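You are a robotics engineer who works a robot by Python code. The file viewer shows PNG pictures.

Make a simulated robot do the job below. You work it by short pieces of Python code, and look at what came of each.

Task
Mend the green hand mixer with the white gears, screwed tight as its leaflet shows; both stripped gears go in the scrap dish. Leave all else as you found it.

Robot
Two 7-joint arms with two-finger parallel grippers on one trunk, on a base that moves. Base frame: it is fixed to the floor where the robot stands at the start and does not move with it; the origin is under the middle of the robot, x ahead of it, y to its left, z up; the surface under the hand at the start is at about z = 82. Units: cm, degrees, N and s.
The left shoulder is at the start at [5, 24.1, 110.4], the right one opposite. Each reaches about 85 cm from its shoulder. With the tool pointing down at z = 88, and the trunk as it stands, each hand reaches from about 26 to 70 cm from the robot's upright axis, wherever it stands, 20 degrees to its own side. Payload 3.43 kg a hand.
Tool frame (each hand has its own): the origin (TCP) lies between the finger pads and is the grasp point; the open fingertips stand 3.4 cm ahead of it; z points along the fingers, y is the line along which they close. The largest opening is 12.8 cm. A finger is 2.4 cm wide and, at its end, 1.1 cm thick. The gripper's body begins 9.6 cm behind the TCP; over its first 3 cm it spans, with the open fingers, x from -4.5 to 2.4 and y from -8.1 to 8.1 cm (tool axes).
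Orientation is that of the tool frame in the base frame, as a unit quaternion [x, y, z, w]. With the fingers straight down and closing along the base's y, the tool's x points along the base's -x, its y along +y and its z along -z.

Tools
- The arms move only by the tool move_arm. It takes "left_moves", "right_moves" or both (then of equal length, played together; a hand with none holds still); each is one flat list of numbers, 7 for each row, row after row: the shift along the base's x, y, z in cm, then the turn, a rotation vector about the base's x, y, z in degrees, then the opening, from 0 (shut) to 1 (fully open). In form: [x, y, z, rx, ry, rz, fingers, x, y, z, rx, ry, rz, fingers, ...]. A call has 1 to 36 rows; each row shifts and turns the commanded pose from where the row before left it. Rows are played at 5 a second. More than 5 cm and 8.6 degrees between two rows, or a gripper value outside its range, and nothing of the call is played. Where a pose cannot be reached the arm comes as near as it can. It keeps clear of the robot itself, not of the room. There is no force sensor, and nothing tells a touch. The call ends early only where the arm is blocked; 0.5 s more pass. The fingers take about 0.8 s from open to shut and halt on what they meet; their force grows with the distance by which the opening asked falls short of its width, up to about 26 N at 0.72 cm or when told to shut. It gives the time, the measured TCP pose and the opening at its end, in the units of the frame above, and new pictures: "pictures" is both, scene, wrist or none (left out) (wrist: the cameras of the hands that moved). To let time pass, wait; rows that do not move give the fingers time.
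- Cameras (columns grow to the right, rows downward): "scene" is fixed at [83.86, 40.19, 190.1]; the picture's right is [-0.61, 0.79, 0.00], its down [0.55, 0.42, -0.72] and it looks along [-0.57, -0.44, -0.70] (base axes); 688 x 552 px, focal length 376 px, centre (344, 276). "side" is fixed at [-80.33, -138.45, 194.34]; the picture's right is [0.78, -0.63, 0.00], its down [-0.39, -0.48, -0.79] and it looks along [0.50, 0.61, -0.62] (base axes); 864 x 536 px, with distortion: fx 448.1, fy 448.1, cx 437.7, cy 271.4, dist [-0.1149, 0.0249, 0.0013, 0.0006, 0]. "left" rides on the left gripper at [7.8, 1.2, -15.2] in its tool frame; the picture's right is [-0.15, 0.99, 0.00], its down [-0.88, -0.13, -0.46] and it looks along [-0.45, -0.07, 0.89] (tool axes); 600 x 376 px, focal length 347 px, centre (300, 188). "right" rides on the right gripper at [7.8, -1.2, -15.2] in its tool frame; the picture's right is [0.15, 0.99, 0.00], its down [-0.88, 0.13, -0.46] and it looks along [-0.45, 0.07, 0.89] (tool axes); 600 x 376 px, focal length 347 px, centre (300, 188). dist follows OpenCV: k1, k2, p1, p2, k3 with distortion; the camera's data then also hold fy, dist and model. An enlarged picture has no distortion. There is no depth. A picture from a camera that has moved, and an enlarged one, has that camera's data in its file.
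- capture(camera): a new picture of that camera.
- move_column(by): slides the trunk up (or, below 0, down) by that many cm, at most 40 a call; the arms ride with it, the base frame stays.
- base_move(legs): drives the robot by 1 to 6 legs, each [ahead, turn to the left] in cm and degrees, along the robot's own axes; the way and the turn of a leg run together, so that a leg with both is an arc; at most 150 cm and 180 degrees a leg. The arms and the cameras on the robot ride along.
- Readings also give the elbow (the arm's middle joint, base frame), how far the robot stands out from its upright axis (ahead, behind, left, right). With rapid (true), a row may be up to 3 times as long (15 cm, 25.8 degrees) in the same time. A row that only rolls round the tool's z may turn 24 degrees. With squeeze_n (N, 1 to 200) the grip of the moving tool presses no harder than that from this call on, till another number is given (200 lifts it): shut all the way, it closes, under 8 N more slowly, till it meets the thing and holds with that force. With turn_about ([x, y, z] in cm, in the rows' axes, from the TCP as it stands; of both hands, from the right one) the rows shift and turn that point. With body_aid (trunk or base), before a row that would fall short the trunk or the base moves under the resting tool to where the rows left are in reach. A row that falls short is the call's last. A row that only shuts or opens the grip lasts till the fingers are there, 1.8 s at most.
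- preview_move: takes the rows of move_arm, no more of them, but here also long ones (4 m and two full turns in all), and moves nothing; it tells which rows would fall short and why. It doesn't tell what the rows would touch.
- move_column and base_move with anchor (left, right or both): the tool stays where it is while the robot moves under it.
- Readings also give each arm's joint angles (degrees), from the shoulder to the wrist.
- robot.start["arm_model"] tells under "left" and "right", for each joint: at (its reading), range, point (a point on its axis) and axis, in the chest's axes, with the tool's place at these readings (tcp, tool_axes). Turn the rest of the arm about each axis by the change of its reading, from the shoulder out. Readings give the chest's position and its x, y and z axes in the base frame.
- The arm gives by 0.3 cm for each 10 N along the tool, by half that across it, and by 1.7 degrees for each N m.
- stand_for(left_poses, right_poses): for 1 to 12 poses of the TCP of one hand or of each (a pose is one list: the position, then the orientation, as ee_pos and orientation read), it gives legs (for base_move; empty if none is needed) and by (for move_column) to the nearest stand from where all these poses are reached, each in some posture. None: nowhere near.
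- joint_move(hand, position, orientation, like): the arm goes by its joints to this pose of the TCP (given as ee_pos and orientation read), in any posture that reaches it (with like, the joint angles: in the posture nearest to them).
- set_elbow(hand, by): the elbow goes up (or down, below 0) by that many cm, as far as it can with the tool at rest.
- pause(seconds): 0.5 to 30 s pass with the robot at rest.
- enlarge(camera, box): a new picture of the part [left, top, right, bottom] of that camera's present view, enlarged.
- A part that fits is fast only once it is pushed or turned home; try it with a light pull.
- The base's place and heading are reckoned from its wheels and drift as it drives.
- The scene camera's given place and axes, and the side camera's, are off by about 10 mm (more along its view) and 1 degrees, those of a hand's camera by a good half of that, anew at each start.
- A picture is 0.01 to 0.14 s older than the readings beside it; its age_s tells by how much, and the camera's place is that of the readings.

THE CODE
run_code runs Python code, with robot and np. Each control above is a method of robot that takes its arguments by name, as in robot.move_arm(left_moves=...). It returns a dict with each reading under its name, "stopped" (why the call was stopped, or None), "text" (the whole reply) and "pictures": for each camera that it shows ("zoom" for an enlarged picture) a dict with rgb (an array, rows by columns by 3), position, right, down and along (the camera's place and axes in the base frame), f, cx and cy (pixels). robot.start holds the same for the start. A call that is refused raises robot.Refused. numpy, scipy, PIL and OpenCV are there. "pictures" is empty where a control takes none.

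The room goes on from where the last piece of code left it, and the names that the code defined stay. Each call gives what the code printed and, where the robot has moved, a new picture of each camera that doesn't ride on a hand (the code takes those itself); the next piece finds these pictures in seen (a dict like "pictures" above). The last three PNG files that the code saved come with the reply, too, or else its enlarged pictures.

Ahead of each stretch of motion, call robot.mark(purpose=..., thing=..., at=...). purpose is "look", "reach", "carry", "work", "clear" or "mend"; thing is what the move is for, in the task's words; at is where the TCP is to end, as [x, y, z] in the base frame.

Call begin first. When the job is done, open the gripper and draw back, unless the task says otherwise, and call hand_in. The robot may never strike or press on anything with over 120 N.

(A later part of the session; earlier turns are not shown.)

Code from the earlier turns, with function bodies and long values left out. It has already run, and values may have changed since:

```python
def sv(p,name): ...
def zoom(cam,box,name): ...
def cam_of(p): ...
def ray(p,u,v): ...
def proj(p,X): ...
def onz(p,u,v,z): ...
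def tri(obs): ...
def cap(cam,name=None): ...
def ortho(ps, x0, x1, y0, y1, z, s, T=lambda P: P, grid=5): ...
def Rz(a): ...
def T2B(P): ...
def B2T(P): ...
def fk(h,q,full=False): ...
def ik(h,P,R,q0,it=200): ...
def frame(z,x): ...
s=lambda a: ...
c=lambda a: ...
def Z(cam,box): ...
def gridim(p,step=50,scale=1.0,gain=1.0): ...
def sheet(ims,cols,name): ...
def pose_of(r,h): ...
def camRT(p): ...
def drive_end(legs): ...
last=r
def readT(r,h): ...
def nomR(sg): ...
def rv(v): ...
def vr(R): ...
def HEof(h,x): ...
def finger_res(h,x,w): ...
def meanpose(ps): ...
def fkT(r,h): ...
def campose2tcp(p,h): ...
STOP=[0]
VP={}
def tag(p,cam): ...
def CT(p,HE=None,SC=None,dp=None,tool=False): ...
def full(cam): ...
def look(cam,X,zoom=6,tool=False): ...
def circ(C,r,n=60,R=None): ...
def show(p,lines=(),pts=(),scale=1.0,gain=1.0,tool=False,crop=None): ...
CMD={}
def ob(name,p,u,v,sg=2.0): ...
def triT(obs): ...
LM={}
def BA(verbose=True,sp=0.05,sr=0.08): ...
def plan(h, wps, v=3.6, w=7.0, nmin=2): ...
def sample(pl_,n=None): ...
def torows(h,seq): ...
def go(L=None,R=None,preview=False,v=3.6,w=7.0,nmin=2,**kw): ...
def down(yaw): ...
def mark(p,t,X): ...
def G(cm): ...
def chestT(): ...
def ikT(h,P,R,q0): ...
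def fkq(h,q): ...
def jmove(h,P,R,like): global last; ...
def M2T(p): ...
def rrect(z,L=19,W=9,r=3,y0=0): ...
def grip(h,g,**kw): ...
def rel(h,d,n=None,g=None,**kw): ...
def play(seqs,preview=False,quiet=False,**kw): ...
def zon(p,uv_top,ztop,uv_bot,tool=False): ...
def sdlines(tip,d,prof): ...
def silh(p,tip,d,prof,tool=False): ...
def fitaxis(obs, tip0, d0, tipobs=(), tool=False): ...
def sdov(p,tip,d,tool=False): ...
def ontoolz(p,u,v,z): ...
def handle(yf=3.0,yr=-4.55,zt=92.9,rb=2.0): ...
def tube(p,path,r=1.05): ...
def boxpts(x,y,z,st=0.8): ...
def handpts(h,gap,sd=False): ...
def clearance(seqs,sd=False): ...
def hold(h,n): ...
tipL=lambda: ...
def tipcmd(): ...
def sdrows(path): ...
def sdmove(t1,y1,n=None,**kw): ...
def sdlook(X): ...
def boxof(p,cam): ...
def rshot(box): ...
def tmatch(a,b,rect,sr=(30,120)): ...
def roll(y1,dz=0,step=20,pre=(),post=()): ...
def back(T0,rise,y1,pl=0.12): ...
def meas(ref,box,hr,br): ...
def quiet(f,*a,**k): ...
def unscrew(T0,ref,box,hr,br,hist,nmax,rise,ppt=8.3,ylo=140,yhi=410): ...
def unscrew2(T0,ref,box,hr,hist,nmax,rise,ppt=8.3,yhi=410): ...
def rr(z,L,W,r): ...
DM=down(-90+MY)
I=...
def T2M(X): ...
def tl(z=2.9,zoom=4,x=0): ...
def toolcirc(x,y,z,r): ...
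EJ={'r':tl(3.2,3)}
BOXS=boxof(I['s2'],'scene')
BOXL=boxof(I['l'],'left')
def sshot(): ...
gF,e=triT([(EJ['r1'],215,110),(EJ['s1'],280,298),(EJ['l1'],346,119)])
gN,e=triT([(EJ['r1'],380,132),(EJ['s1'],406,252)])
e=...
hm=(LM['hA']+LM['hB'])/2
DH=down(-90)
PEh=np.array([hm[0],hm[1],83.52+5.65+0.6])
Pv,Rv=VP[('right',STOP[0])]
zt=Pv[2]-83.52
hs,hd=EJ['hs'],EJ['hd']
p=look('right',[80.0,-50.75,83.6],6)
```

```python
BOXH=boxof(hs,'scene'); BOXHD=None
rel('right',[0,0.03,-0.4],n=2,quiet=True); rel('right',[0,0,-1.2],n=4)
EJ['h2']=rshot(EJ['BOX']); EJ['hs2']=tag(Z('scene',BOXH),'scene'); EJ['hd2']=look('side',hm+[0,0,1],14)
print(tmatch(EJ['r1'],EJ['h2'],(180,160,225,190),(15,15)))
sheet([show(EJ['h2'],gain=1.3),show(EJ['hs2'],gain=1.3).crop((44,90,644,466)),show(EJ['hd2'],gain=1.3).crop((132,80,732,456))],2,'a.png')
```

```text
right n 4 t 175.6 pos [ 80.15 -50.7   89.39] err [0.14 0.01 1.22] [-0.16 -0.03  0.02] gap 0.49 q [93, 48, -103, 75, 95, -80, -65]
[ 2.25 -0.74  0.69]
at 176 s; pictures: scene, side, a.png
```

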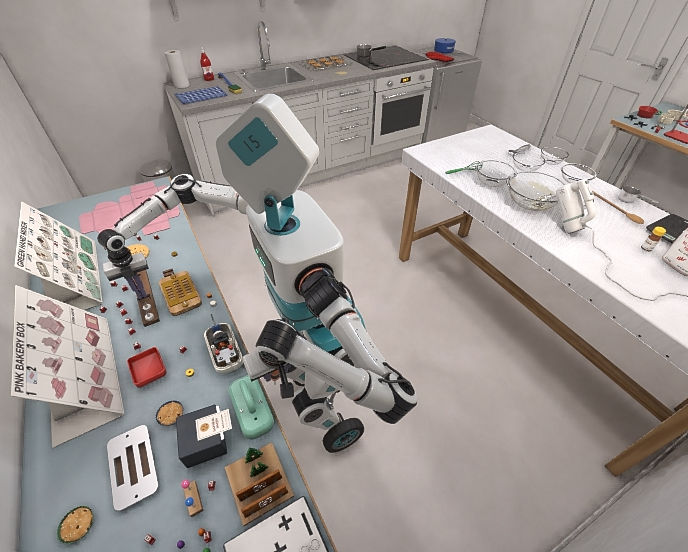

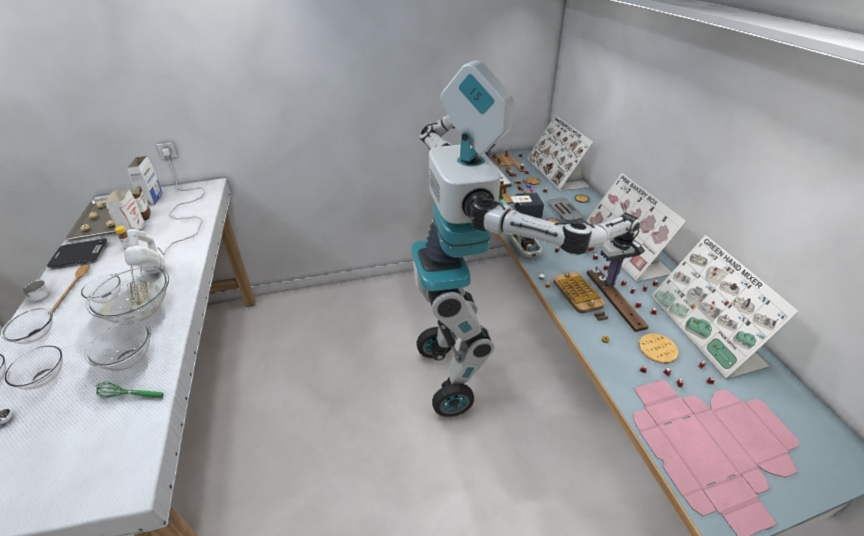

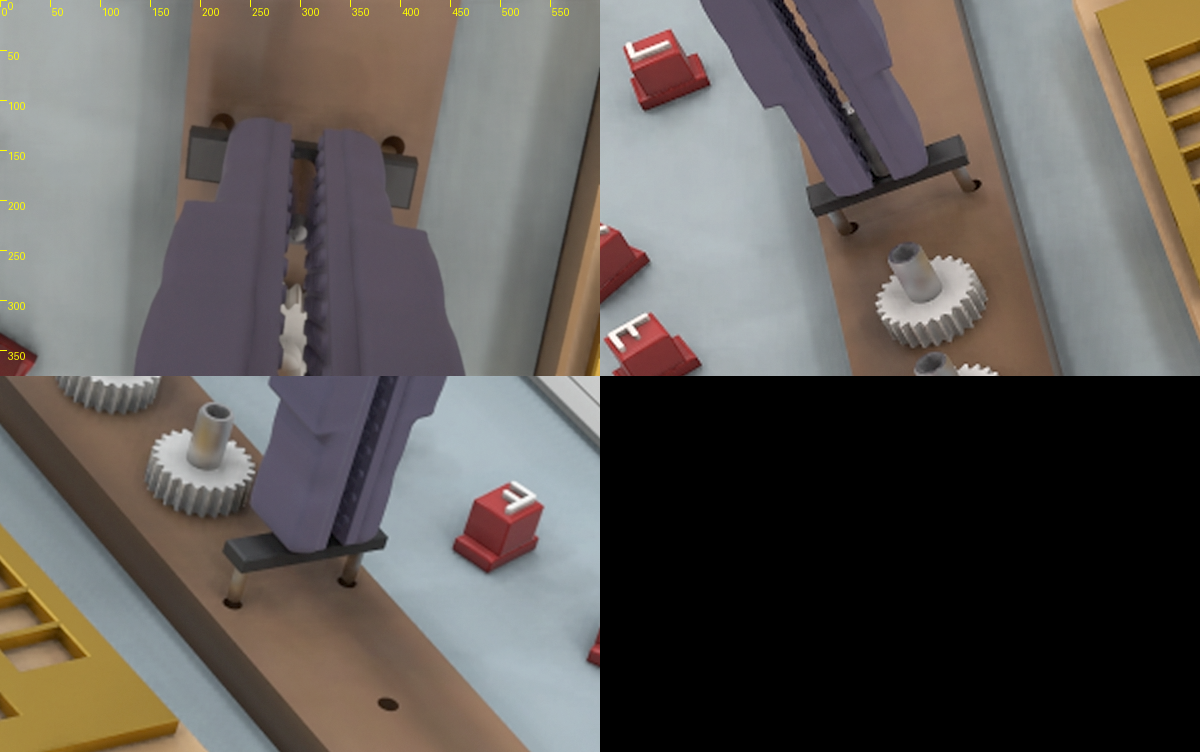

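```python
mark('mend','ejector',[80,-50.7,88.1])
rel('right',[0,0,1.2],n=3)
B6=boxof(p,'right')
q=rshot(B6); Pv,Rv=VP[('right',STOP[0])]
hs2=tag(Z('scene',BOXH),'scene'); hd2=look('side',hm+[0,0,1],14)
print(Pv)
sheet([show(q,gain=1.6),show(hs2,gain=1.3,scale=2).crop((450,420,1050,796)),show(hd2,gain=1.3,scale=2).crop((600,400,1200,776))],2,'a.png')
```

```text
right n 3 t 176.4 pos [ 80.1  -50.74  89.43] err [ 0.09 -0.02  0.06] [-0.32  0.35 -0.14] gap 0.44 q [93, 48, -103, 75, 95, -81, -65]
[ 80.09 -50.78  89.42]
at 176 s; pictures: scene, side, a.png
```

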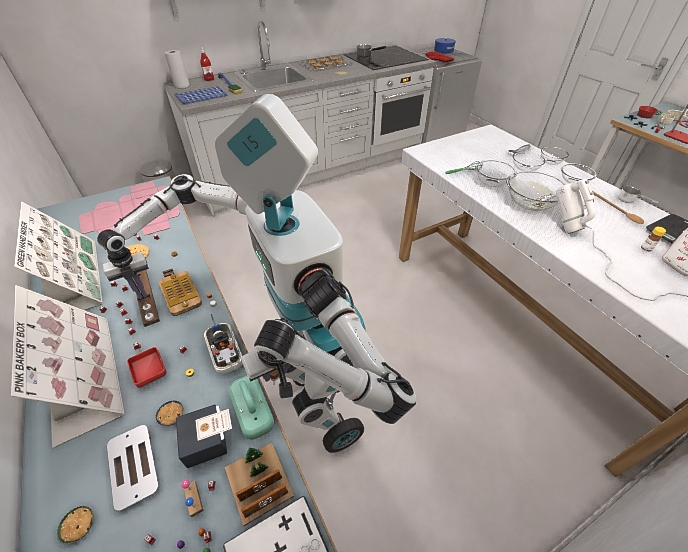

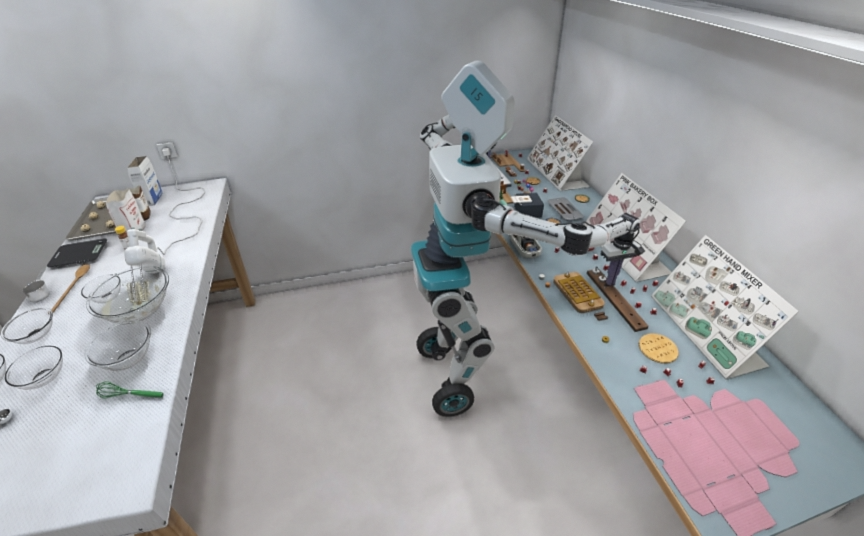

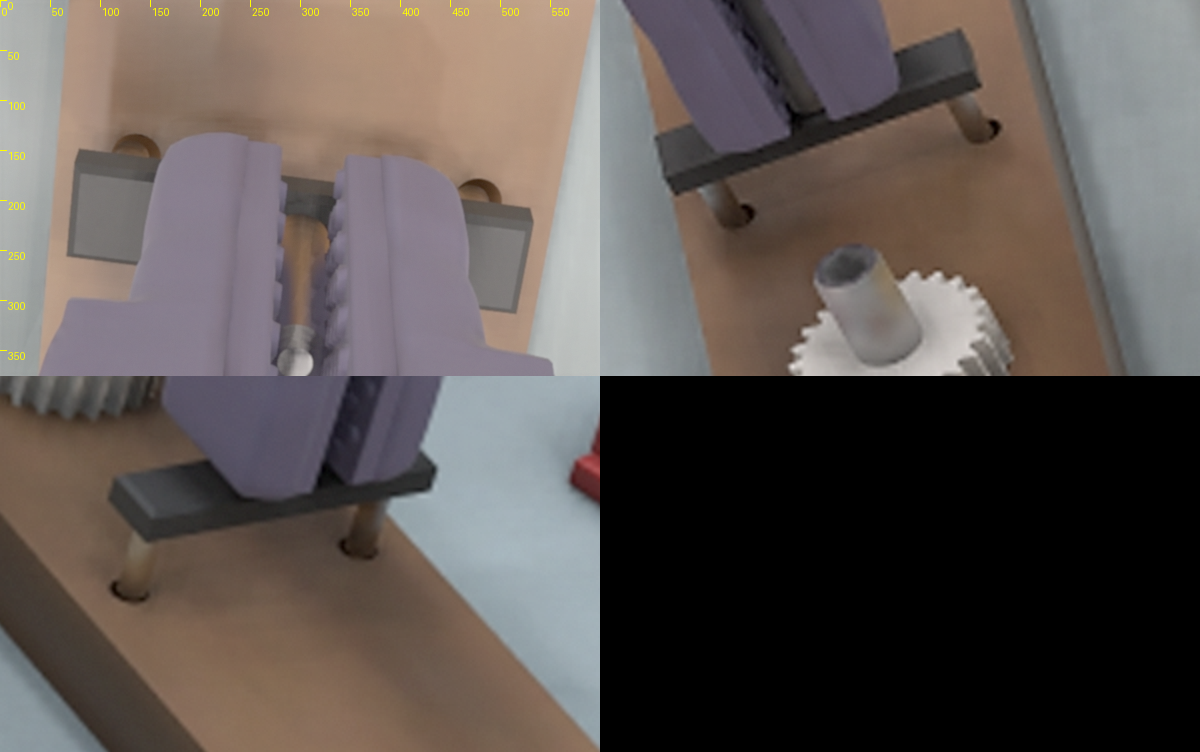

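```python
P,R=CMD['right']
play({'right':[(P+[-0.06,-0.02,0.04],R,0),(P+[-0.06,-0.02,0.0],R,0),(P+[-0.06,-0.02,-0.15],R,0),(P+[-0.06,-0.02,-0.3],R,0)]})
q2=rshot(B6); hs3=tag(Z('scene',BOXH),'scene')
print('bar in scene',tmatch(hs2,hs3,(245,225,310,305),(20,30)),tmatch(hs2,hs3,(380,215,420,255),(20,30)))
sheet([show(q2,gain=1.6),show(hs3,gain=1.3,scale=2).crop((450,420,1050,796))],2,'a.png')
```

```text
right n 4 t 177.5 pos [ 80.17 -50.82  89.13] err [ 0.22 -0.09  0.06] [-0.03  0.16 -0.08] gap 0.44 q [93, 48, -103, 76, 95, -80, -65]
bar in scene [2.65 3.16 0.99] [2.83 3.43 1.  ]
at 178 s; pictures: scene, side, a.png
```

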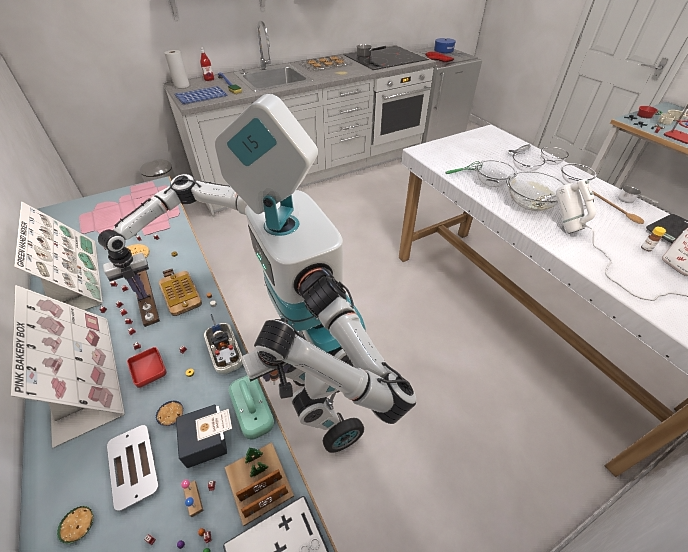

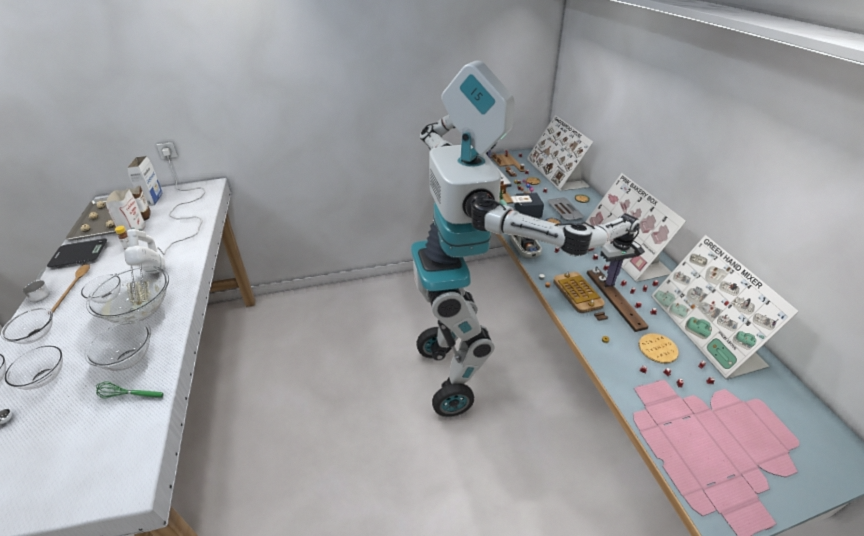

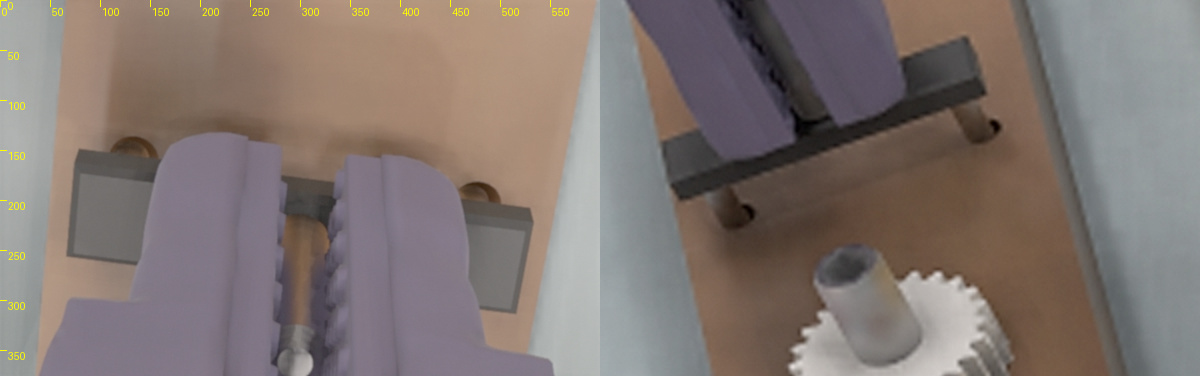

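```python
def zerr(h='right'):
    return np.mean([readT(last,h)[0][2],fkT(last,h)[0][2]])-CMD[h][0][2]
mark('carry','ejector',[80,-50.7,88.1])
for dz in (0.5,0.45):
    rel('right',[0,0,-dz],n=2,quiet=True); e=zerr(); print(CMD['right'][0],'zerr %.2f'%e)
    if e>0.3: break
hs4=tag(Z('scene',BOXH),'scene'); q3=rshot(B6)
sheet([show(q3,gain=1.6),show(hs4,gain=1.3,scale=2).crop((450,420,1050,796))],2,'a.png')
```

```text
[ 79.95 -50.74  88.57] zerr 0.03
[ 79.95 -50.74  88.12] zerr 0.04
at 179 s; pictures: scene, side, a.png
```

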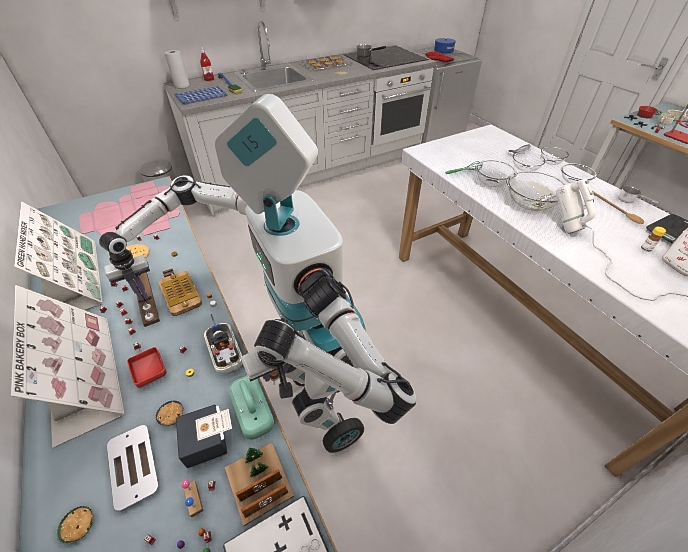

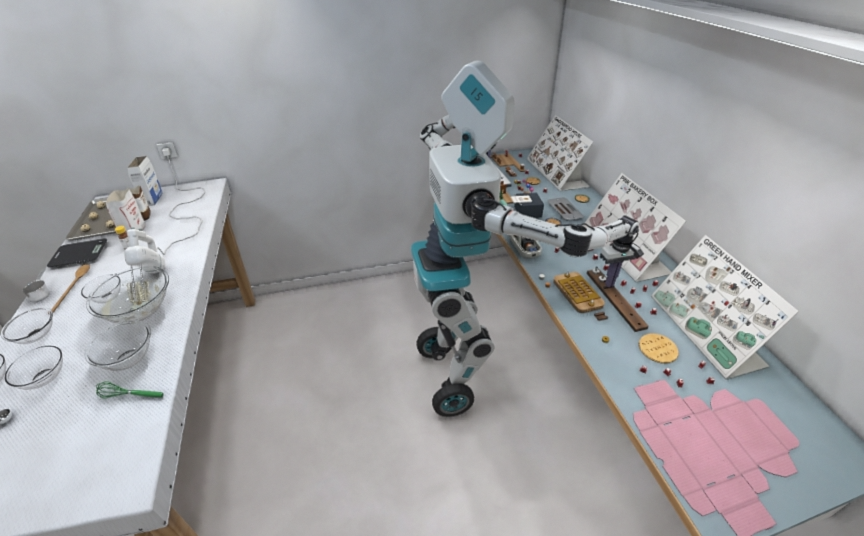

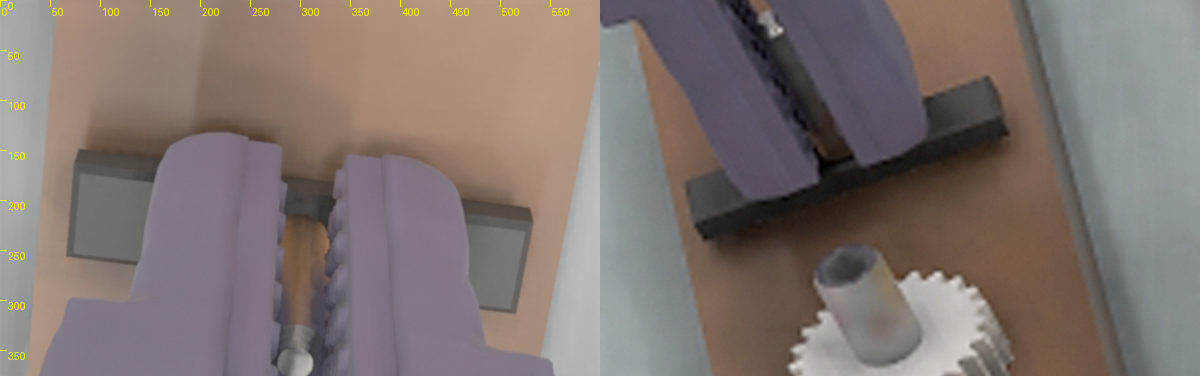

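```python
mark('clear','ejector',CMD['right'][0]+[0,0,5])
grip('right',G(2.15),quiet=True)
EJ['park']=CMD['right']; EJ['rp1']=rshot(EJ['BOX'])
ERR=np.array([0.12,0.0,0.1])
PCF=M2T([2.18,3.85,89.85])
mark('reach','far red cap',PCF)
go(R=[(EJ['park'][0]+[0,0,5],None,None,2.5),([72,-32,96],DM),(PCF-ERR+[0,0,4.5],),(PCF-ERR+[0,0,1.6],None,None,1.5),(PCF-ERR,None,None,0.9)])
CF={'r':tl(3.0,4)}; BOX4=boxof(CF['r'],'right')
show(CF['r'],[toolcirc(0.28,0,2.27,.68)],tool=True,scale=1.5,gain=1.3).save('a.png')
```

```text
right n 20 t 183.9 pos [ 62.67 -10.88  90.02] err [0.13 0.02 0.27] [0.03 0.25 0.14] gap 2.17 q [96, 4, -102, 99, 95, -78, 3]
at 184 s; pictures: scene, side, a.png
```

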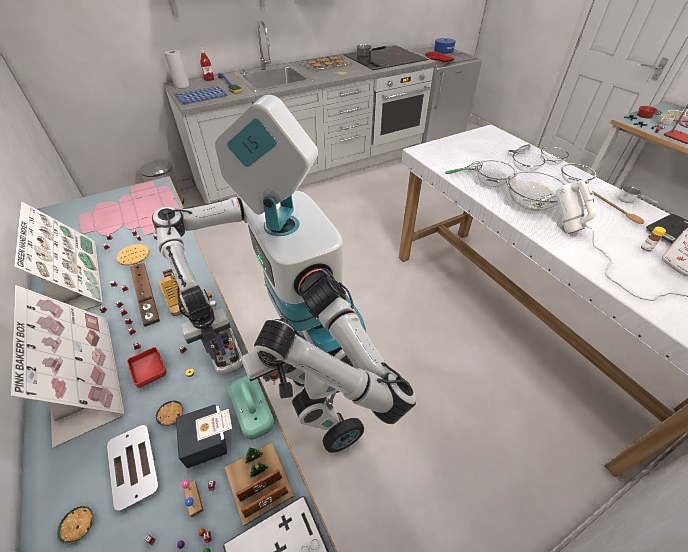

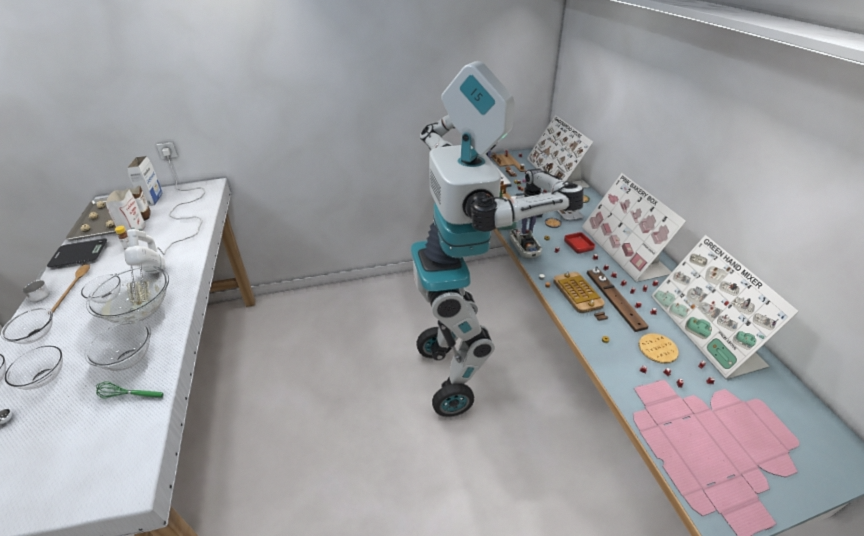

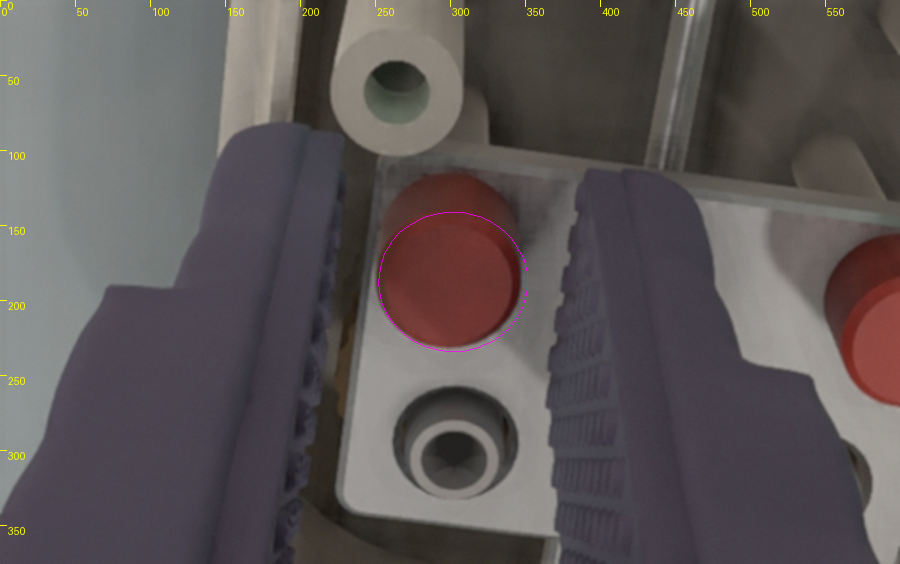

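```python
P,R=CMD['right']; play({'right':[(P+[0.03,0,-0.05],R,G(1.8)),(P+[0.03,0,-0.05],R,0),(P+[0.03,0,-0.05],R,0),(P+[0.03,0,-0.05],R,0)]})
CF['pose']=CMD['right']; CF['r0']=rshot(BOX4); CF['s0']=sshot()
lsh=lambda: tag(Z('left',BOXL),'left')
CF['l0']=lsh()
MREF=EJ['s0']
def mshift(): 
    S_=sshot(); return tmatch(MREF,S_,(200,375,520,440),(25,25))
print(mshift())
mark('work','far red cap',CF['pose'][0]+[0,0,2])
rel('right',[0,0,0.45],n=4)
CF['r1']=rshot(BOX4); CF['s1']=sshot(); CF['l1']=lsh(); print(mshift())
sheet([show(CF[k],gain=1.3) for k in ('r0','r1','l0','l1')],2,'a.png')
```

```text
right n 4 t 185.1 pos [ 62.69 -10.89  90.04] err [0.13 0.01 0.34] [0.03 0.25 0.14] gap 1.26 q [96, 4, -102, 99, 95, -78, 3]
[-0.29  0.85  0.99]
right n 4 t 186.0 pos [ 62.58 -10.88  90.03] err [ 0.02  0.02 -0.12] [0.03 0.25 0.14] gap 1.26 q [96, 4, -102, 99, 95, -78, 3]
[ 0.09 -1.77  0.99]
at 186 s; pictures: scene, side, a.png
```

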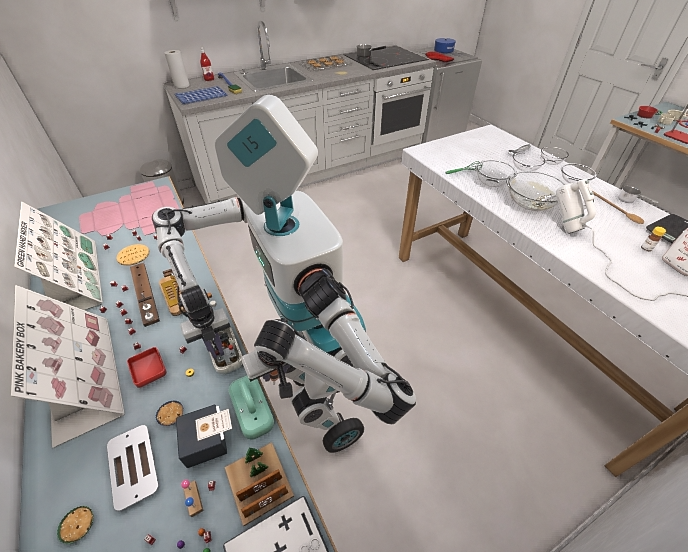

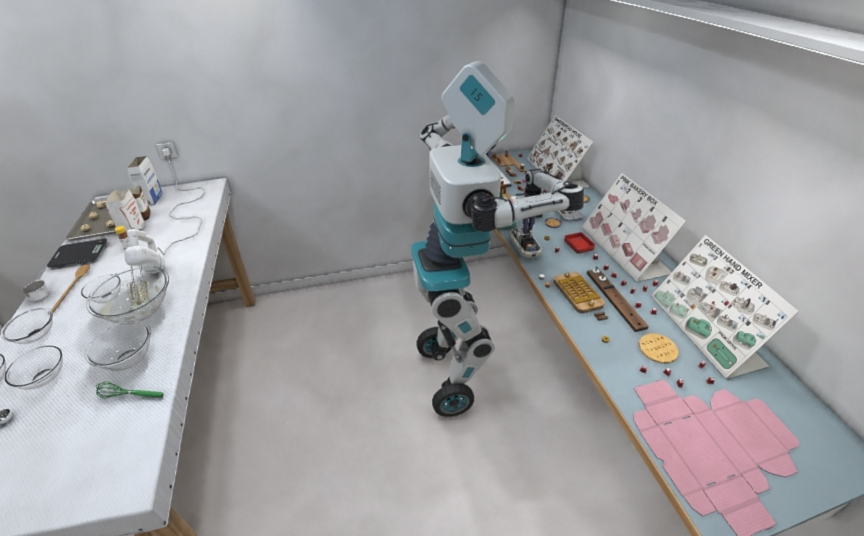

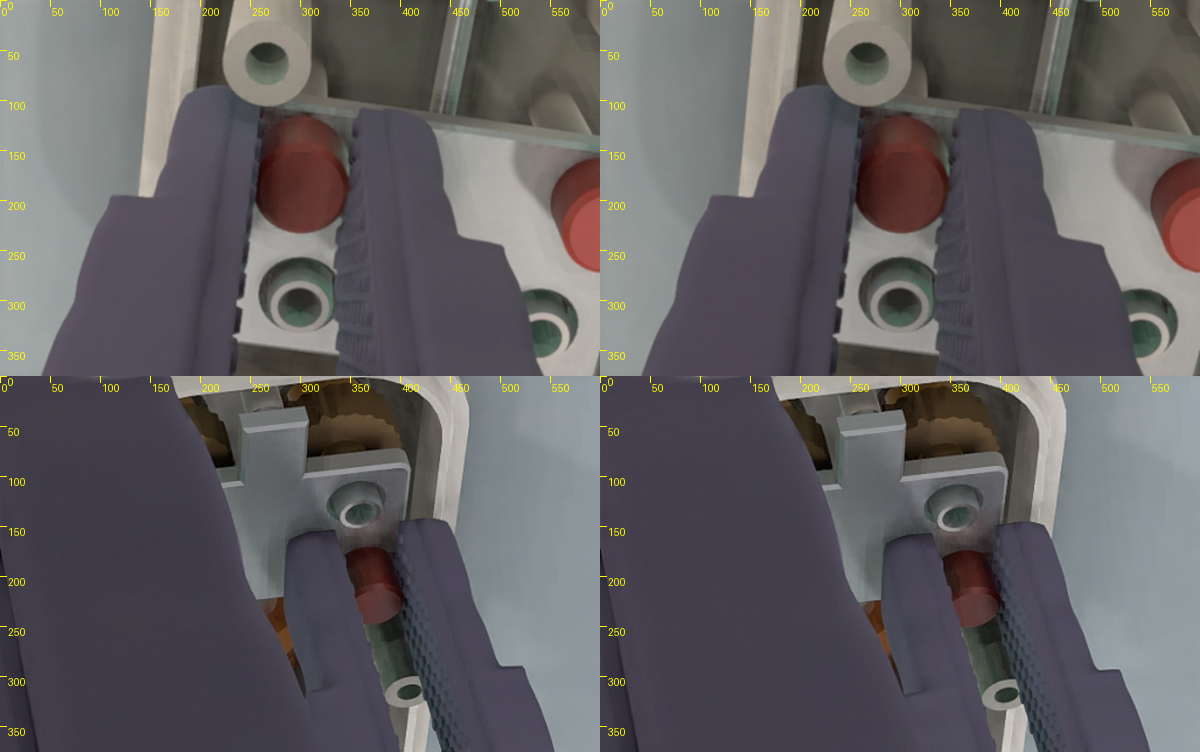

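```python
rel('right',[0,0,0.22],n=3)
CF['r2']=rshot(BOX4); CF['l2']=lsh(); print(mshift(),zerr())
print('post in hand cam',tmatch(CF['r0'],CF['r2'],(225,20,310,100),(20,20)))
sheet([show(CF[k],gain=1.3) for k in ('r2','l2')],2,'a.png')
```

```text
right n 3 t 187.0 pos [ 62.73 -10.78  90.56] err [0.17 0.12 0.19] [-0.03  0.16  0.14] gap 1.26 q [96, 4, -101, 99, 95, -78, 3]
[-4.61  2.17  0.99] 0.15059631392631445
post in hand cam [-1.24 -7.39  0.98]
at 187 s; pictures: scene, side, a.png
```

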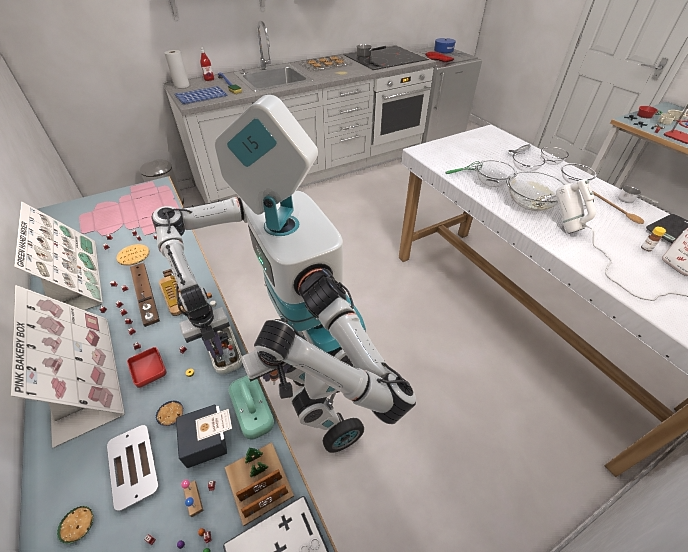

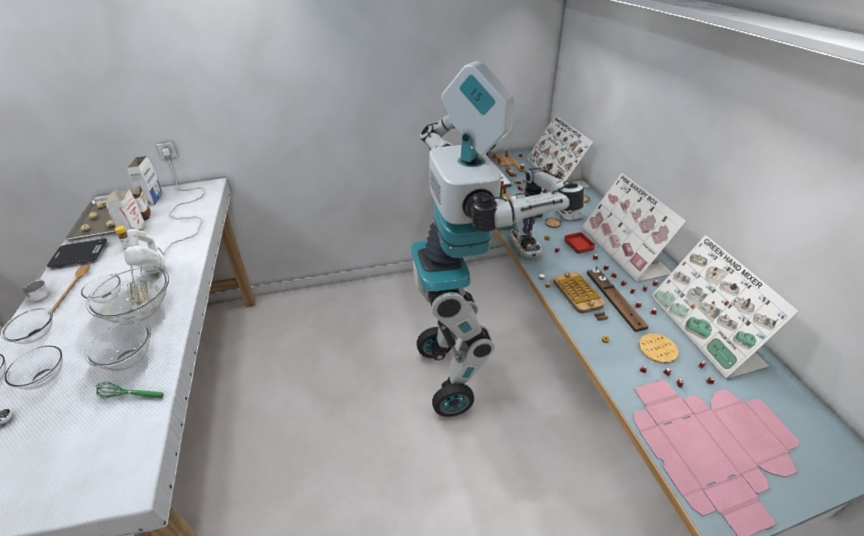

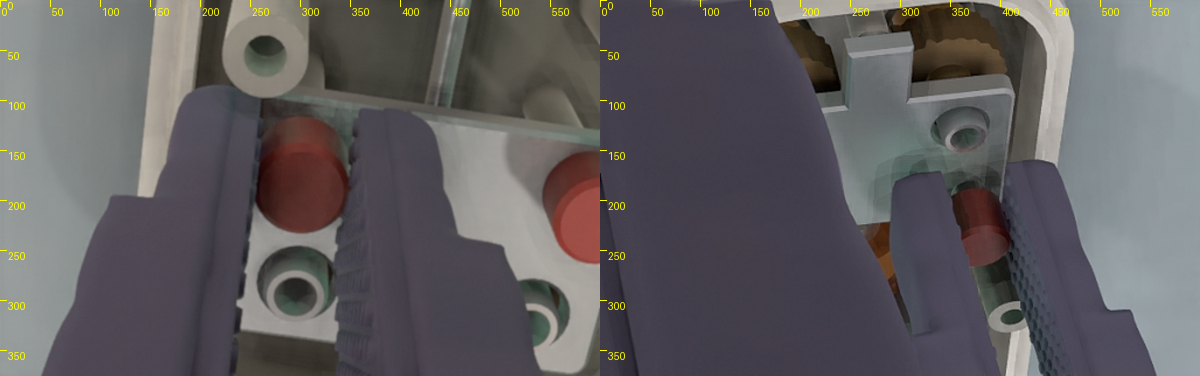

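```python
rel('right',[0,0,1.9],n=4)
CF['r3']=rshot(BOX4); CF['l3']=lsh(); CF['s3']=sshot(); CF['d3']=look('side',[61.5,-11,87.5],14); CF['rw']=look('right',[60.5,-10,86],2.2)
ls=[rr(86.0,18.4,8.4,2.7),rr(86.0,17.9,7.9,2.45)]
sheet([show(I['r'],ls,gain=1.3),show(I['s2'],ls,gain=1.3).crop((44,120,644,496)),show(CF['l3'],gain=1.3),show(CF['d3'],gain=1.3).crop((132,80,732,456)),show(CF['s3'],gain=1.3).crop((44,60,644,436)),show(CF['rw'],gain=1.3)],2,'a.png')
```

```text
right n 4 t 188.1 pos [ 62.79 -10.91  92.3 ] err [ 0.23 -0.02  0.03] [0.03 0.25 0.14] gap 1.26 q [98, 5, -99, 99, 97, -80, 3]
at 188 s; pictures: scene, side, a.png
```

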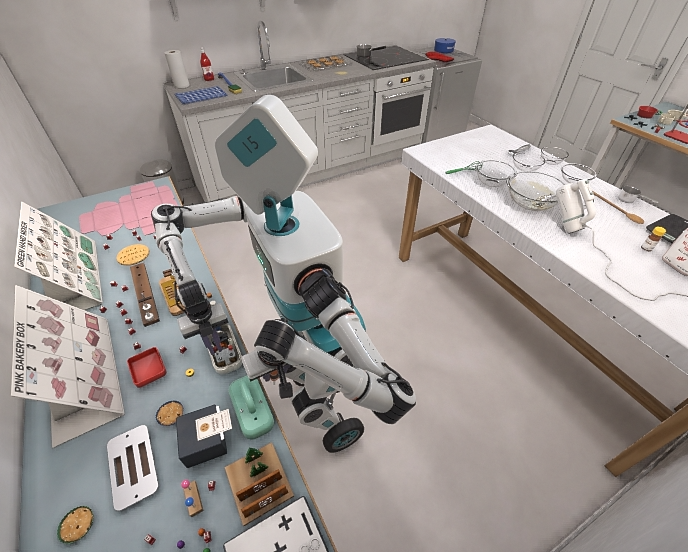

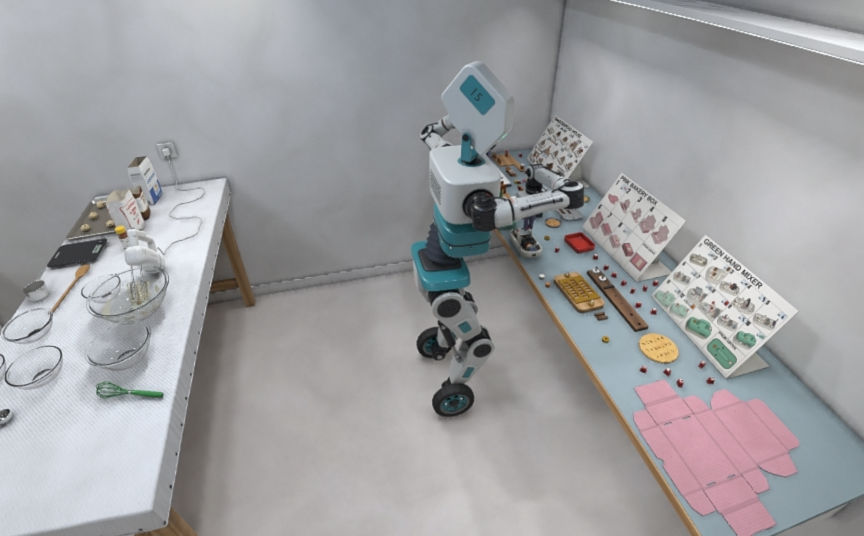

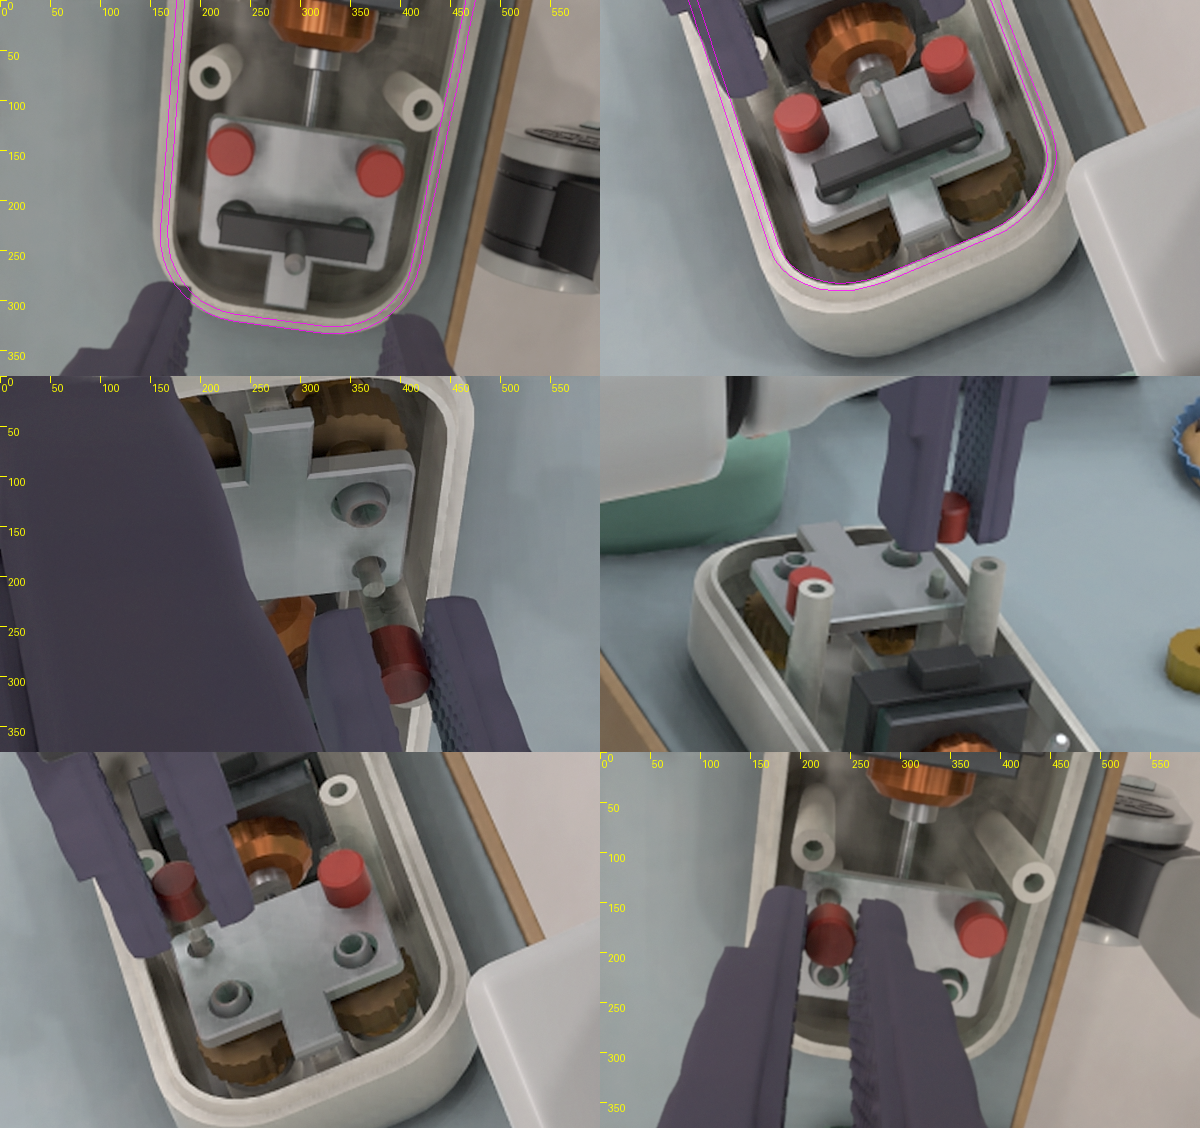

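```python
Pv,Rv=VP[('right',STOP[0])]
def fing(gap,zt=3.4):
    o=[]
    for sg in(-1,1):
        q=[[1.2,sg*gap/2,zt],[-1.2,sg*gap/2,zt],[-1.2,sg*(gap/2+1.1),zt],[1.2,sg*(gap/2+1.1),zt],[1.2,sg*gap/2,zt]]
        o.append(Pv+np.array(q)@Rv.T)
    return o
ls=fing(1.3)+[Pv+circ([0.28,0,z],.66)@Rv.T for z in (2.4,3.7)]
a=look('left',Pv+[0,0,-3.2],12); b=look('side',Pv+[0,0,-3.2],26); c_=look('scene',Pv+[0,0,-3.2],24); d=tl(3.0,6)
sheet([show(a,ls,gain=1.5),show(b,ls,gain=1.4).crop((132,80,732,456)),show(c_,ls,gain=1.4).crop((44,90,644,466)),show(d,ls,gain=1.4)],2,'a.png')
```

```text
at 188 s; pictures: a.png
```

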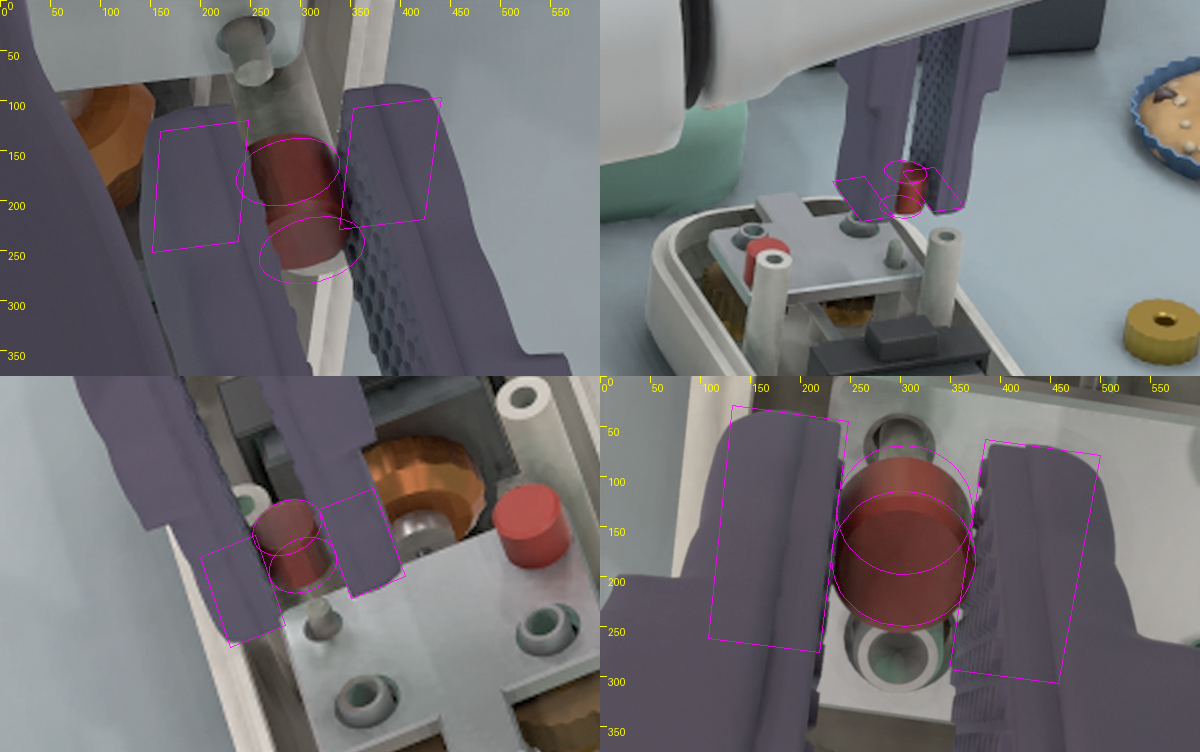

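```python
PF2=np.array([75,-16.2,85.5])
mark('carry','far red cap',PF2)
go(R=[([64,-11.5,94],None,None,2),([73.5,-15.6,90],),(PF2-ERR+[0,0,1.2],None,None,2),(PF2-ERR,None,None,0.6)],v=3)
CF['park']=CMD['right']; CF['rp0']=rshot(BOX4); print('zerr',zerr())
mark('clear','far red cap',PF2+[0,0,4])
grip('right',G(2.15),quiet=True)
CF['rp1']=rshot(BOX4)
# the mixer's new place
Pm=onz(CT(CF['rw']),381,179.5,87.62); print('capN now',Pm,T2M(Pm))
PCN=np.array([Pm[0],Pm[1]+0.3,90.15])
mark('reach','near red cap',PCN)
go(R=[(PF2+[0,0,3],None,None,2),([68,-14,94.5],),(PCN-ERR+[0.5,0,4],),(PCN-ERR+[0,0,1.6],None,None,1.5),(PCN-ERR,None,None,0.9)],v=3)
CN={'r':rshot(BOX4)}
sheet([show(CF['rp0'],gain=1.3),show(CF['rp1'],gain=1.3),show(CN['r'],[toolcirc(0.28,0,2.5,.66)],tool=True,gain=1.3),show(sshot(),gain=1.3).crop((44,60,644,436))],2,'a.png')
```

```text
right n 9 t 190.2 pos [ 74.9  -16.12  85.43] err [0.02 0.08 0.03] [-0.03  0.16  0.14] gap 1.26 q [90, 7, -105, 77, 94, -75, -22]
zerr 0.01917269766136087
capN now [ 58.5  -11.14  87.62] [-1.96  3.52 87.62]
right n 12 t 193.9 pos [ 58.58 -10.79  90.07] err [0.2  0.05 0.02] [0.03 0.25 0.14] gap 2.15 q [96, 3, -102, 106, 93, -77, 11]
at 194 s; pictures: scene, side, a.png
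```

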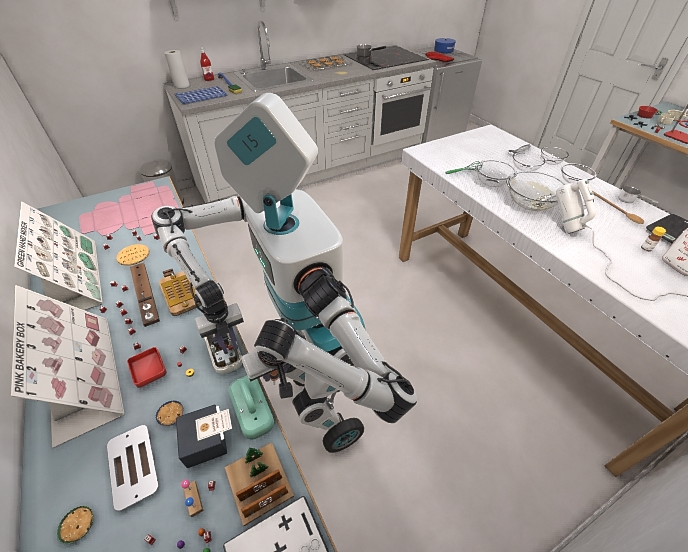

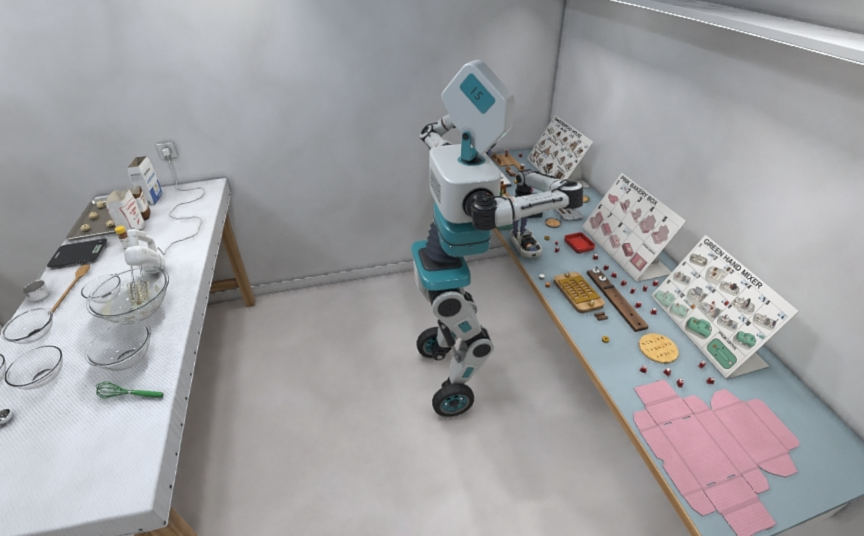

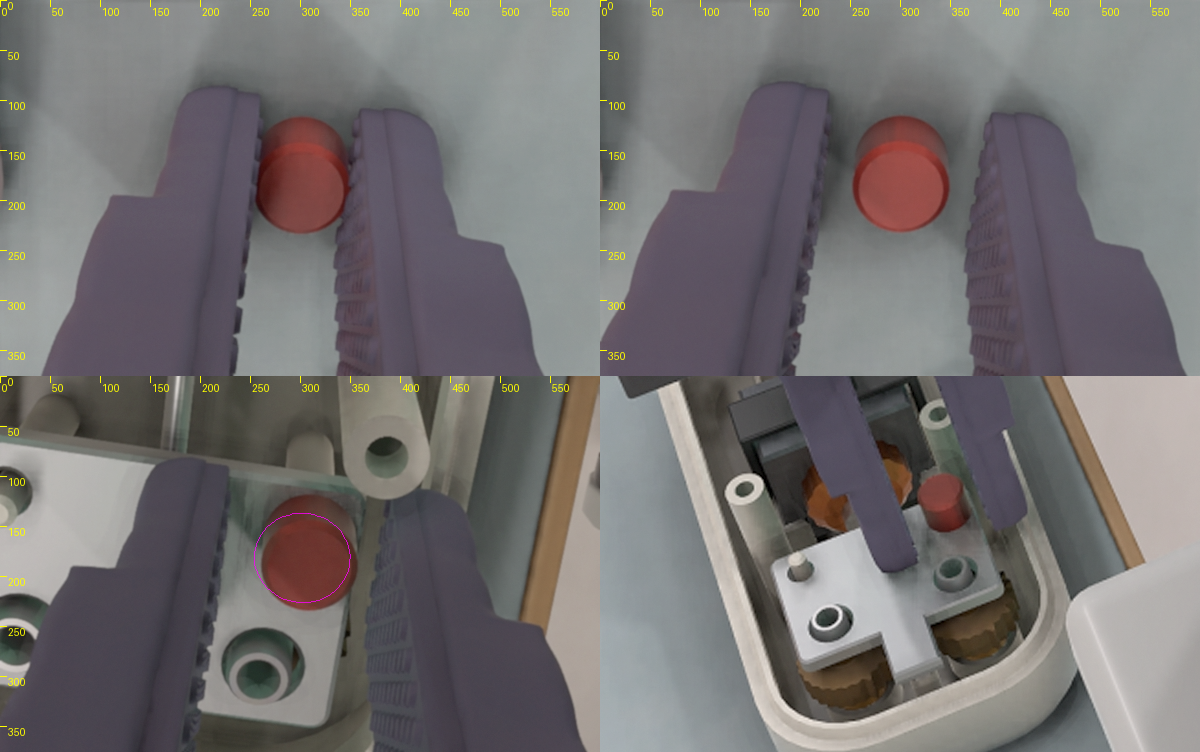

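```python
P,R=CMD['right']; P=P+[-0.11,0.02,0.05]
play({'right':[(P,R,G(1.8)),(P,R,0),(P,R,0),(P,R,0)]})
CN['pose']=CMD['right']; CN['r0']=rshot(BOX4); print(mshift())
mark('work','near red cap',P+[0,0,2.5])
play({'right':[(P+[0,0,z],R,0) for z in (0.15,0.45,0.85)]})
CN['r1']=rshot(BOX4); print(mshift())
sheet([show(CN['r0'],gain=1.3),show(CN['r1'],gain=1.3),show(sshot(),gain=1.3).crop((44,60,644,436)),show(look('side',[60.5,-11,87.5],14),gain=1.3).crop((132,80,732,456))],2,'a.png')
```

```text
right n 4 t 195.0 pos [ 58.47 -10.84  89.96] err [ 0.2  -0.02 -0.14] [0.06 0.1  0.14] gap 1.28 q [96, 3, -102, 107, 93, -77, 12]
[-6.92  2.28  0.99]
right n 3 t 195.9 pos [ 58.39 -10.85  90.82] err [ 0.12 -0.03 -0.13] [0.09 0.35 0.14] gap 1.28 q [97, 4, -101, 107, 94, -78, 12]
[ -8.15 -13.86   0.95]
at 196 s; pictures: scene, side, a.png
```

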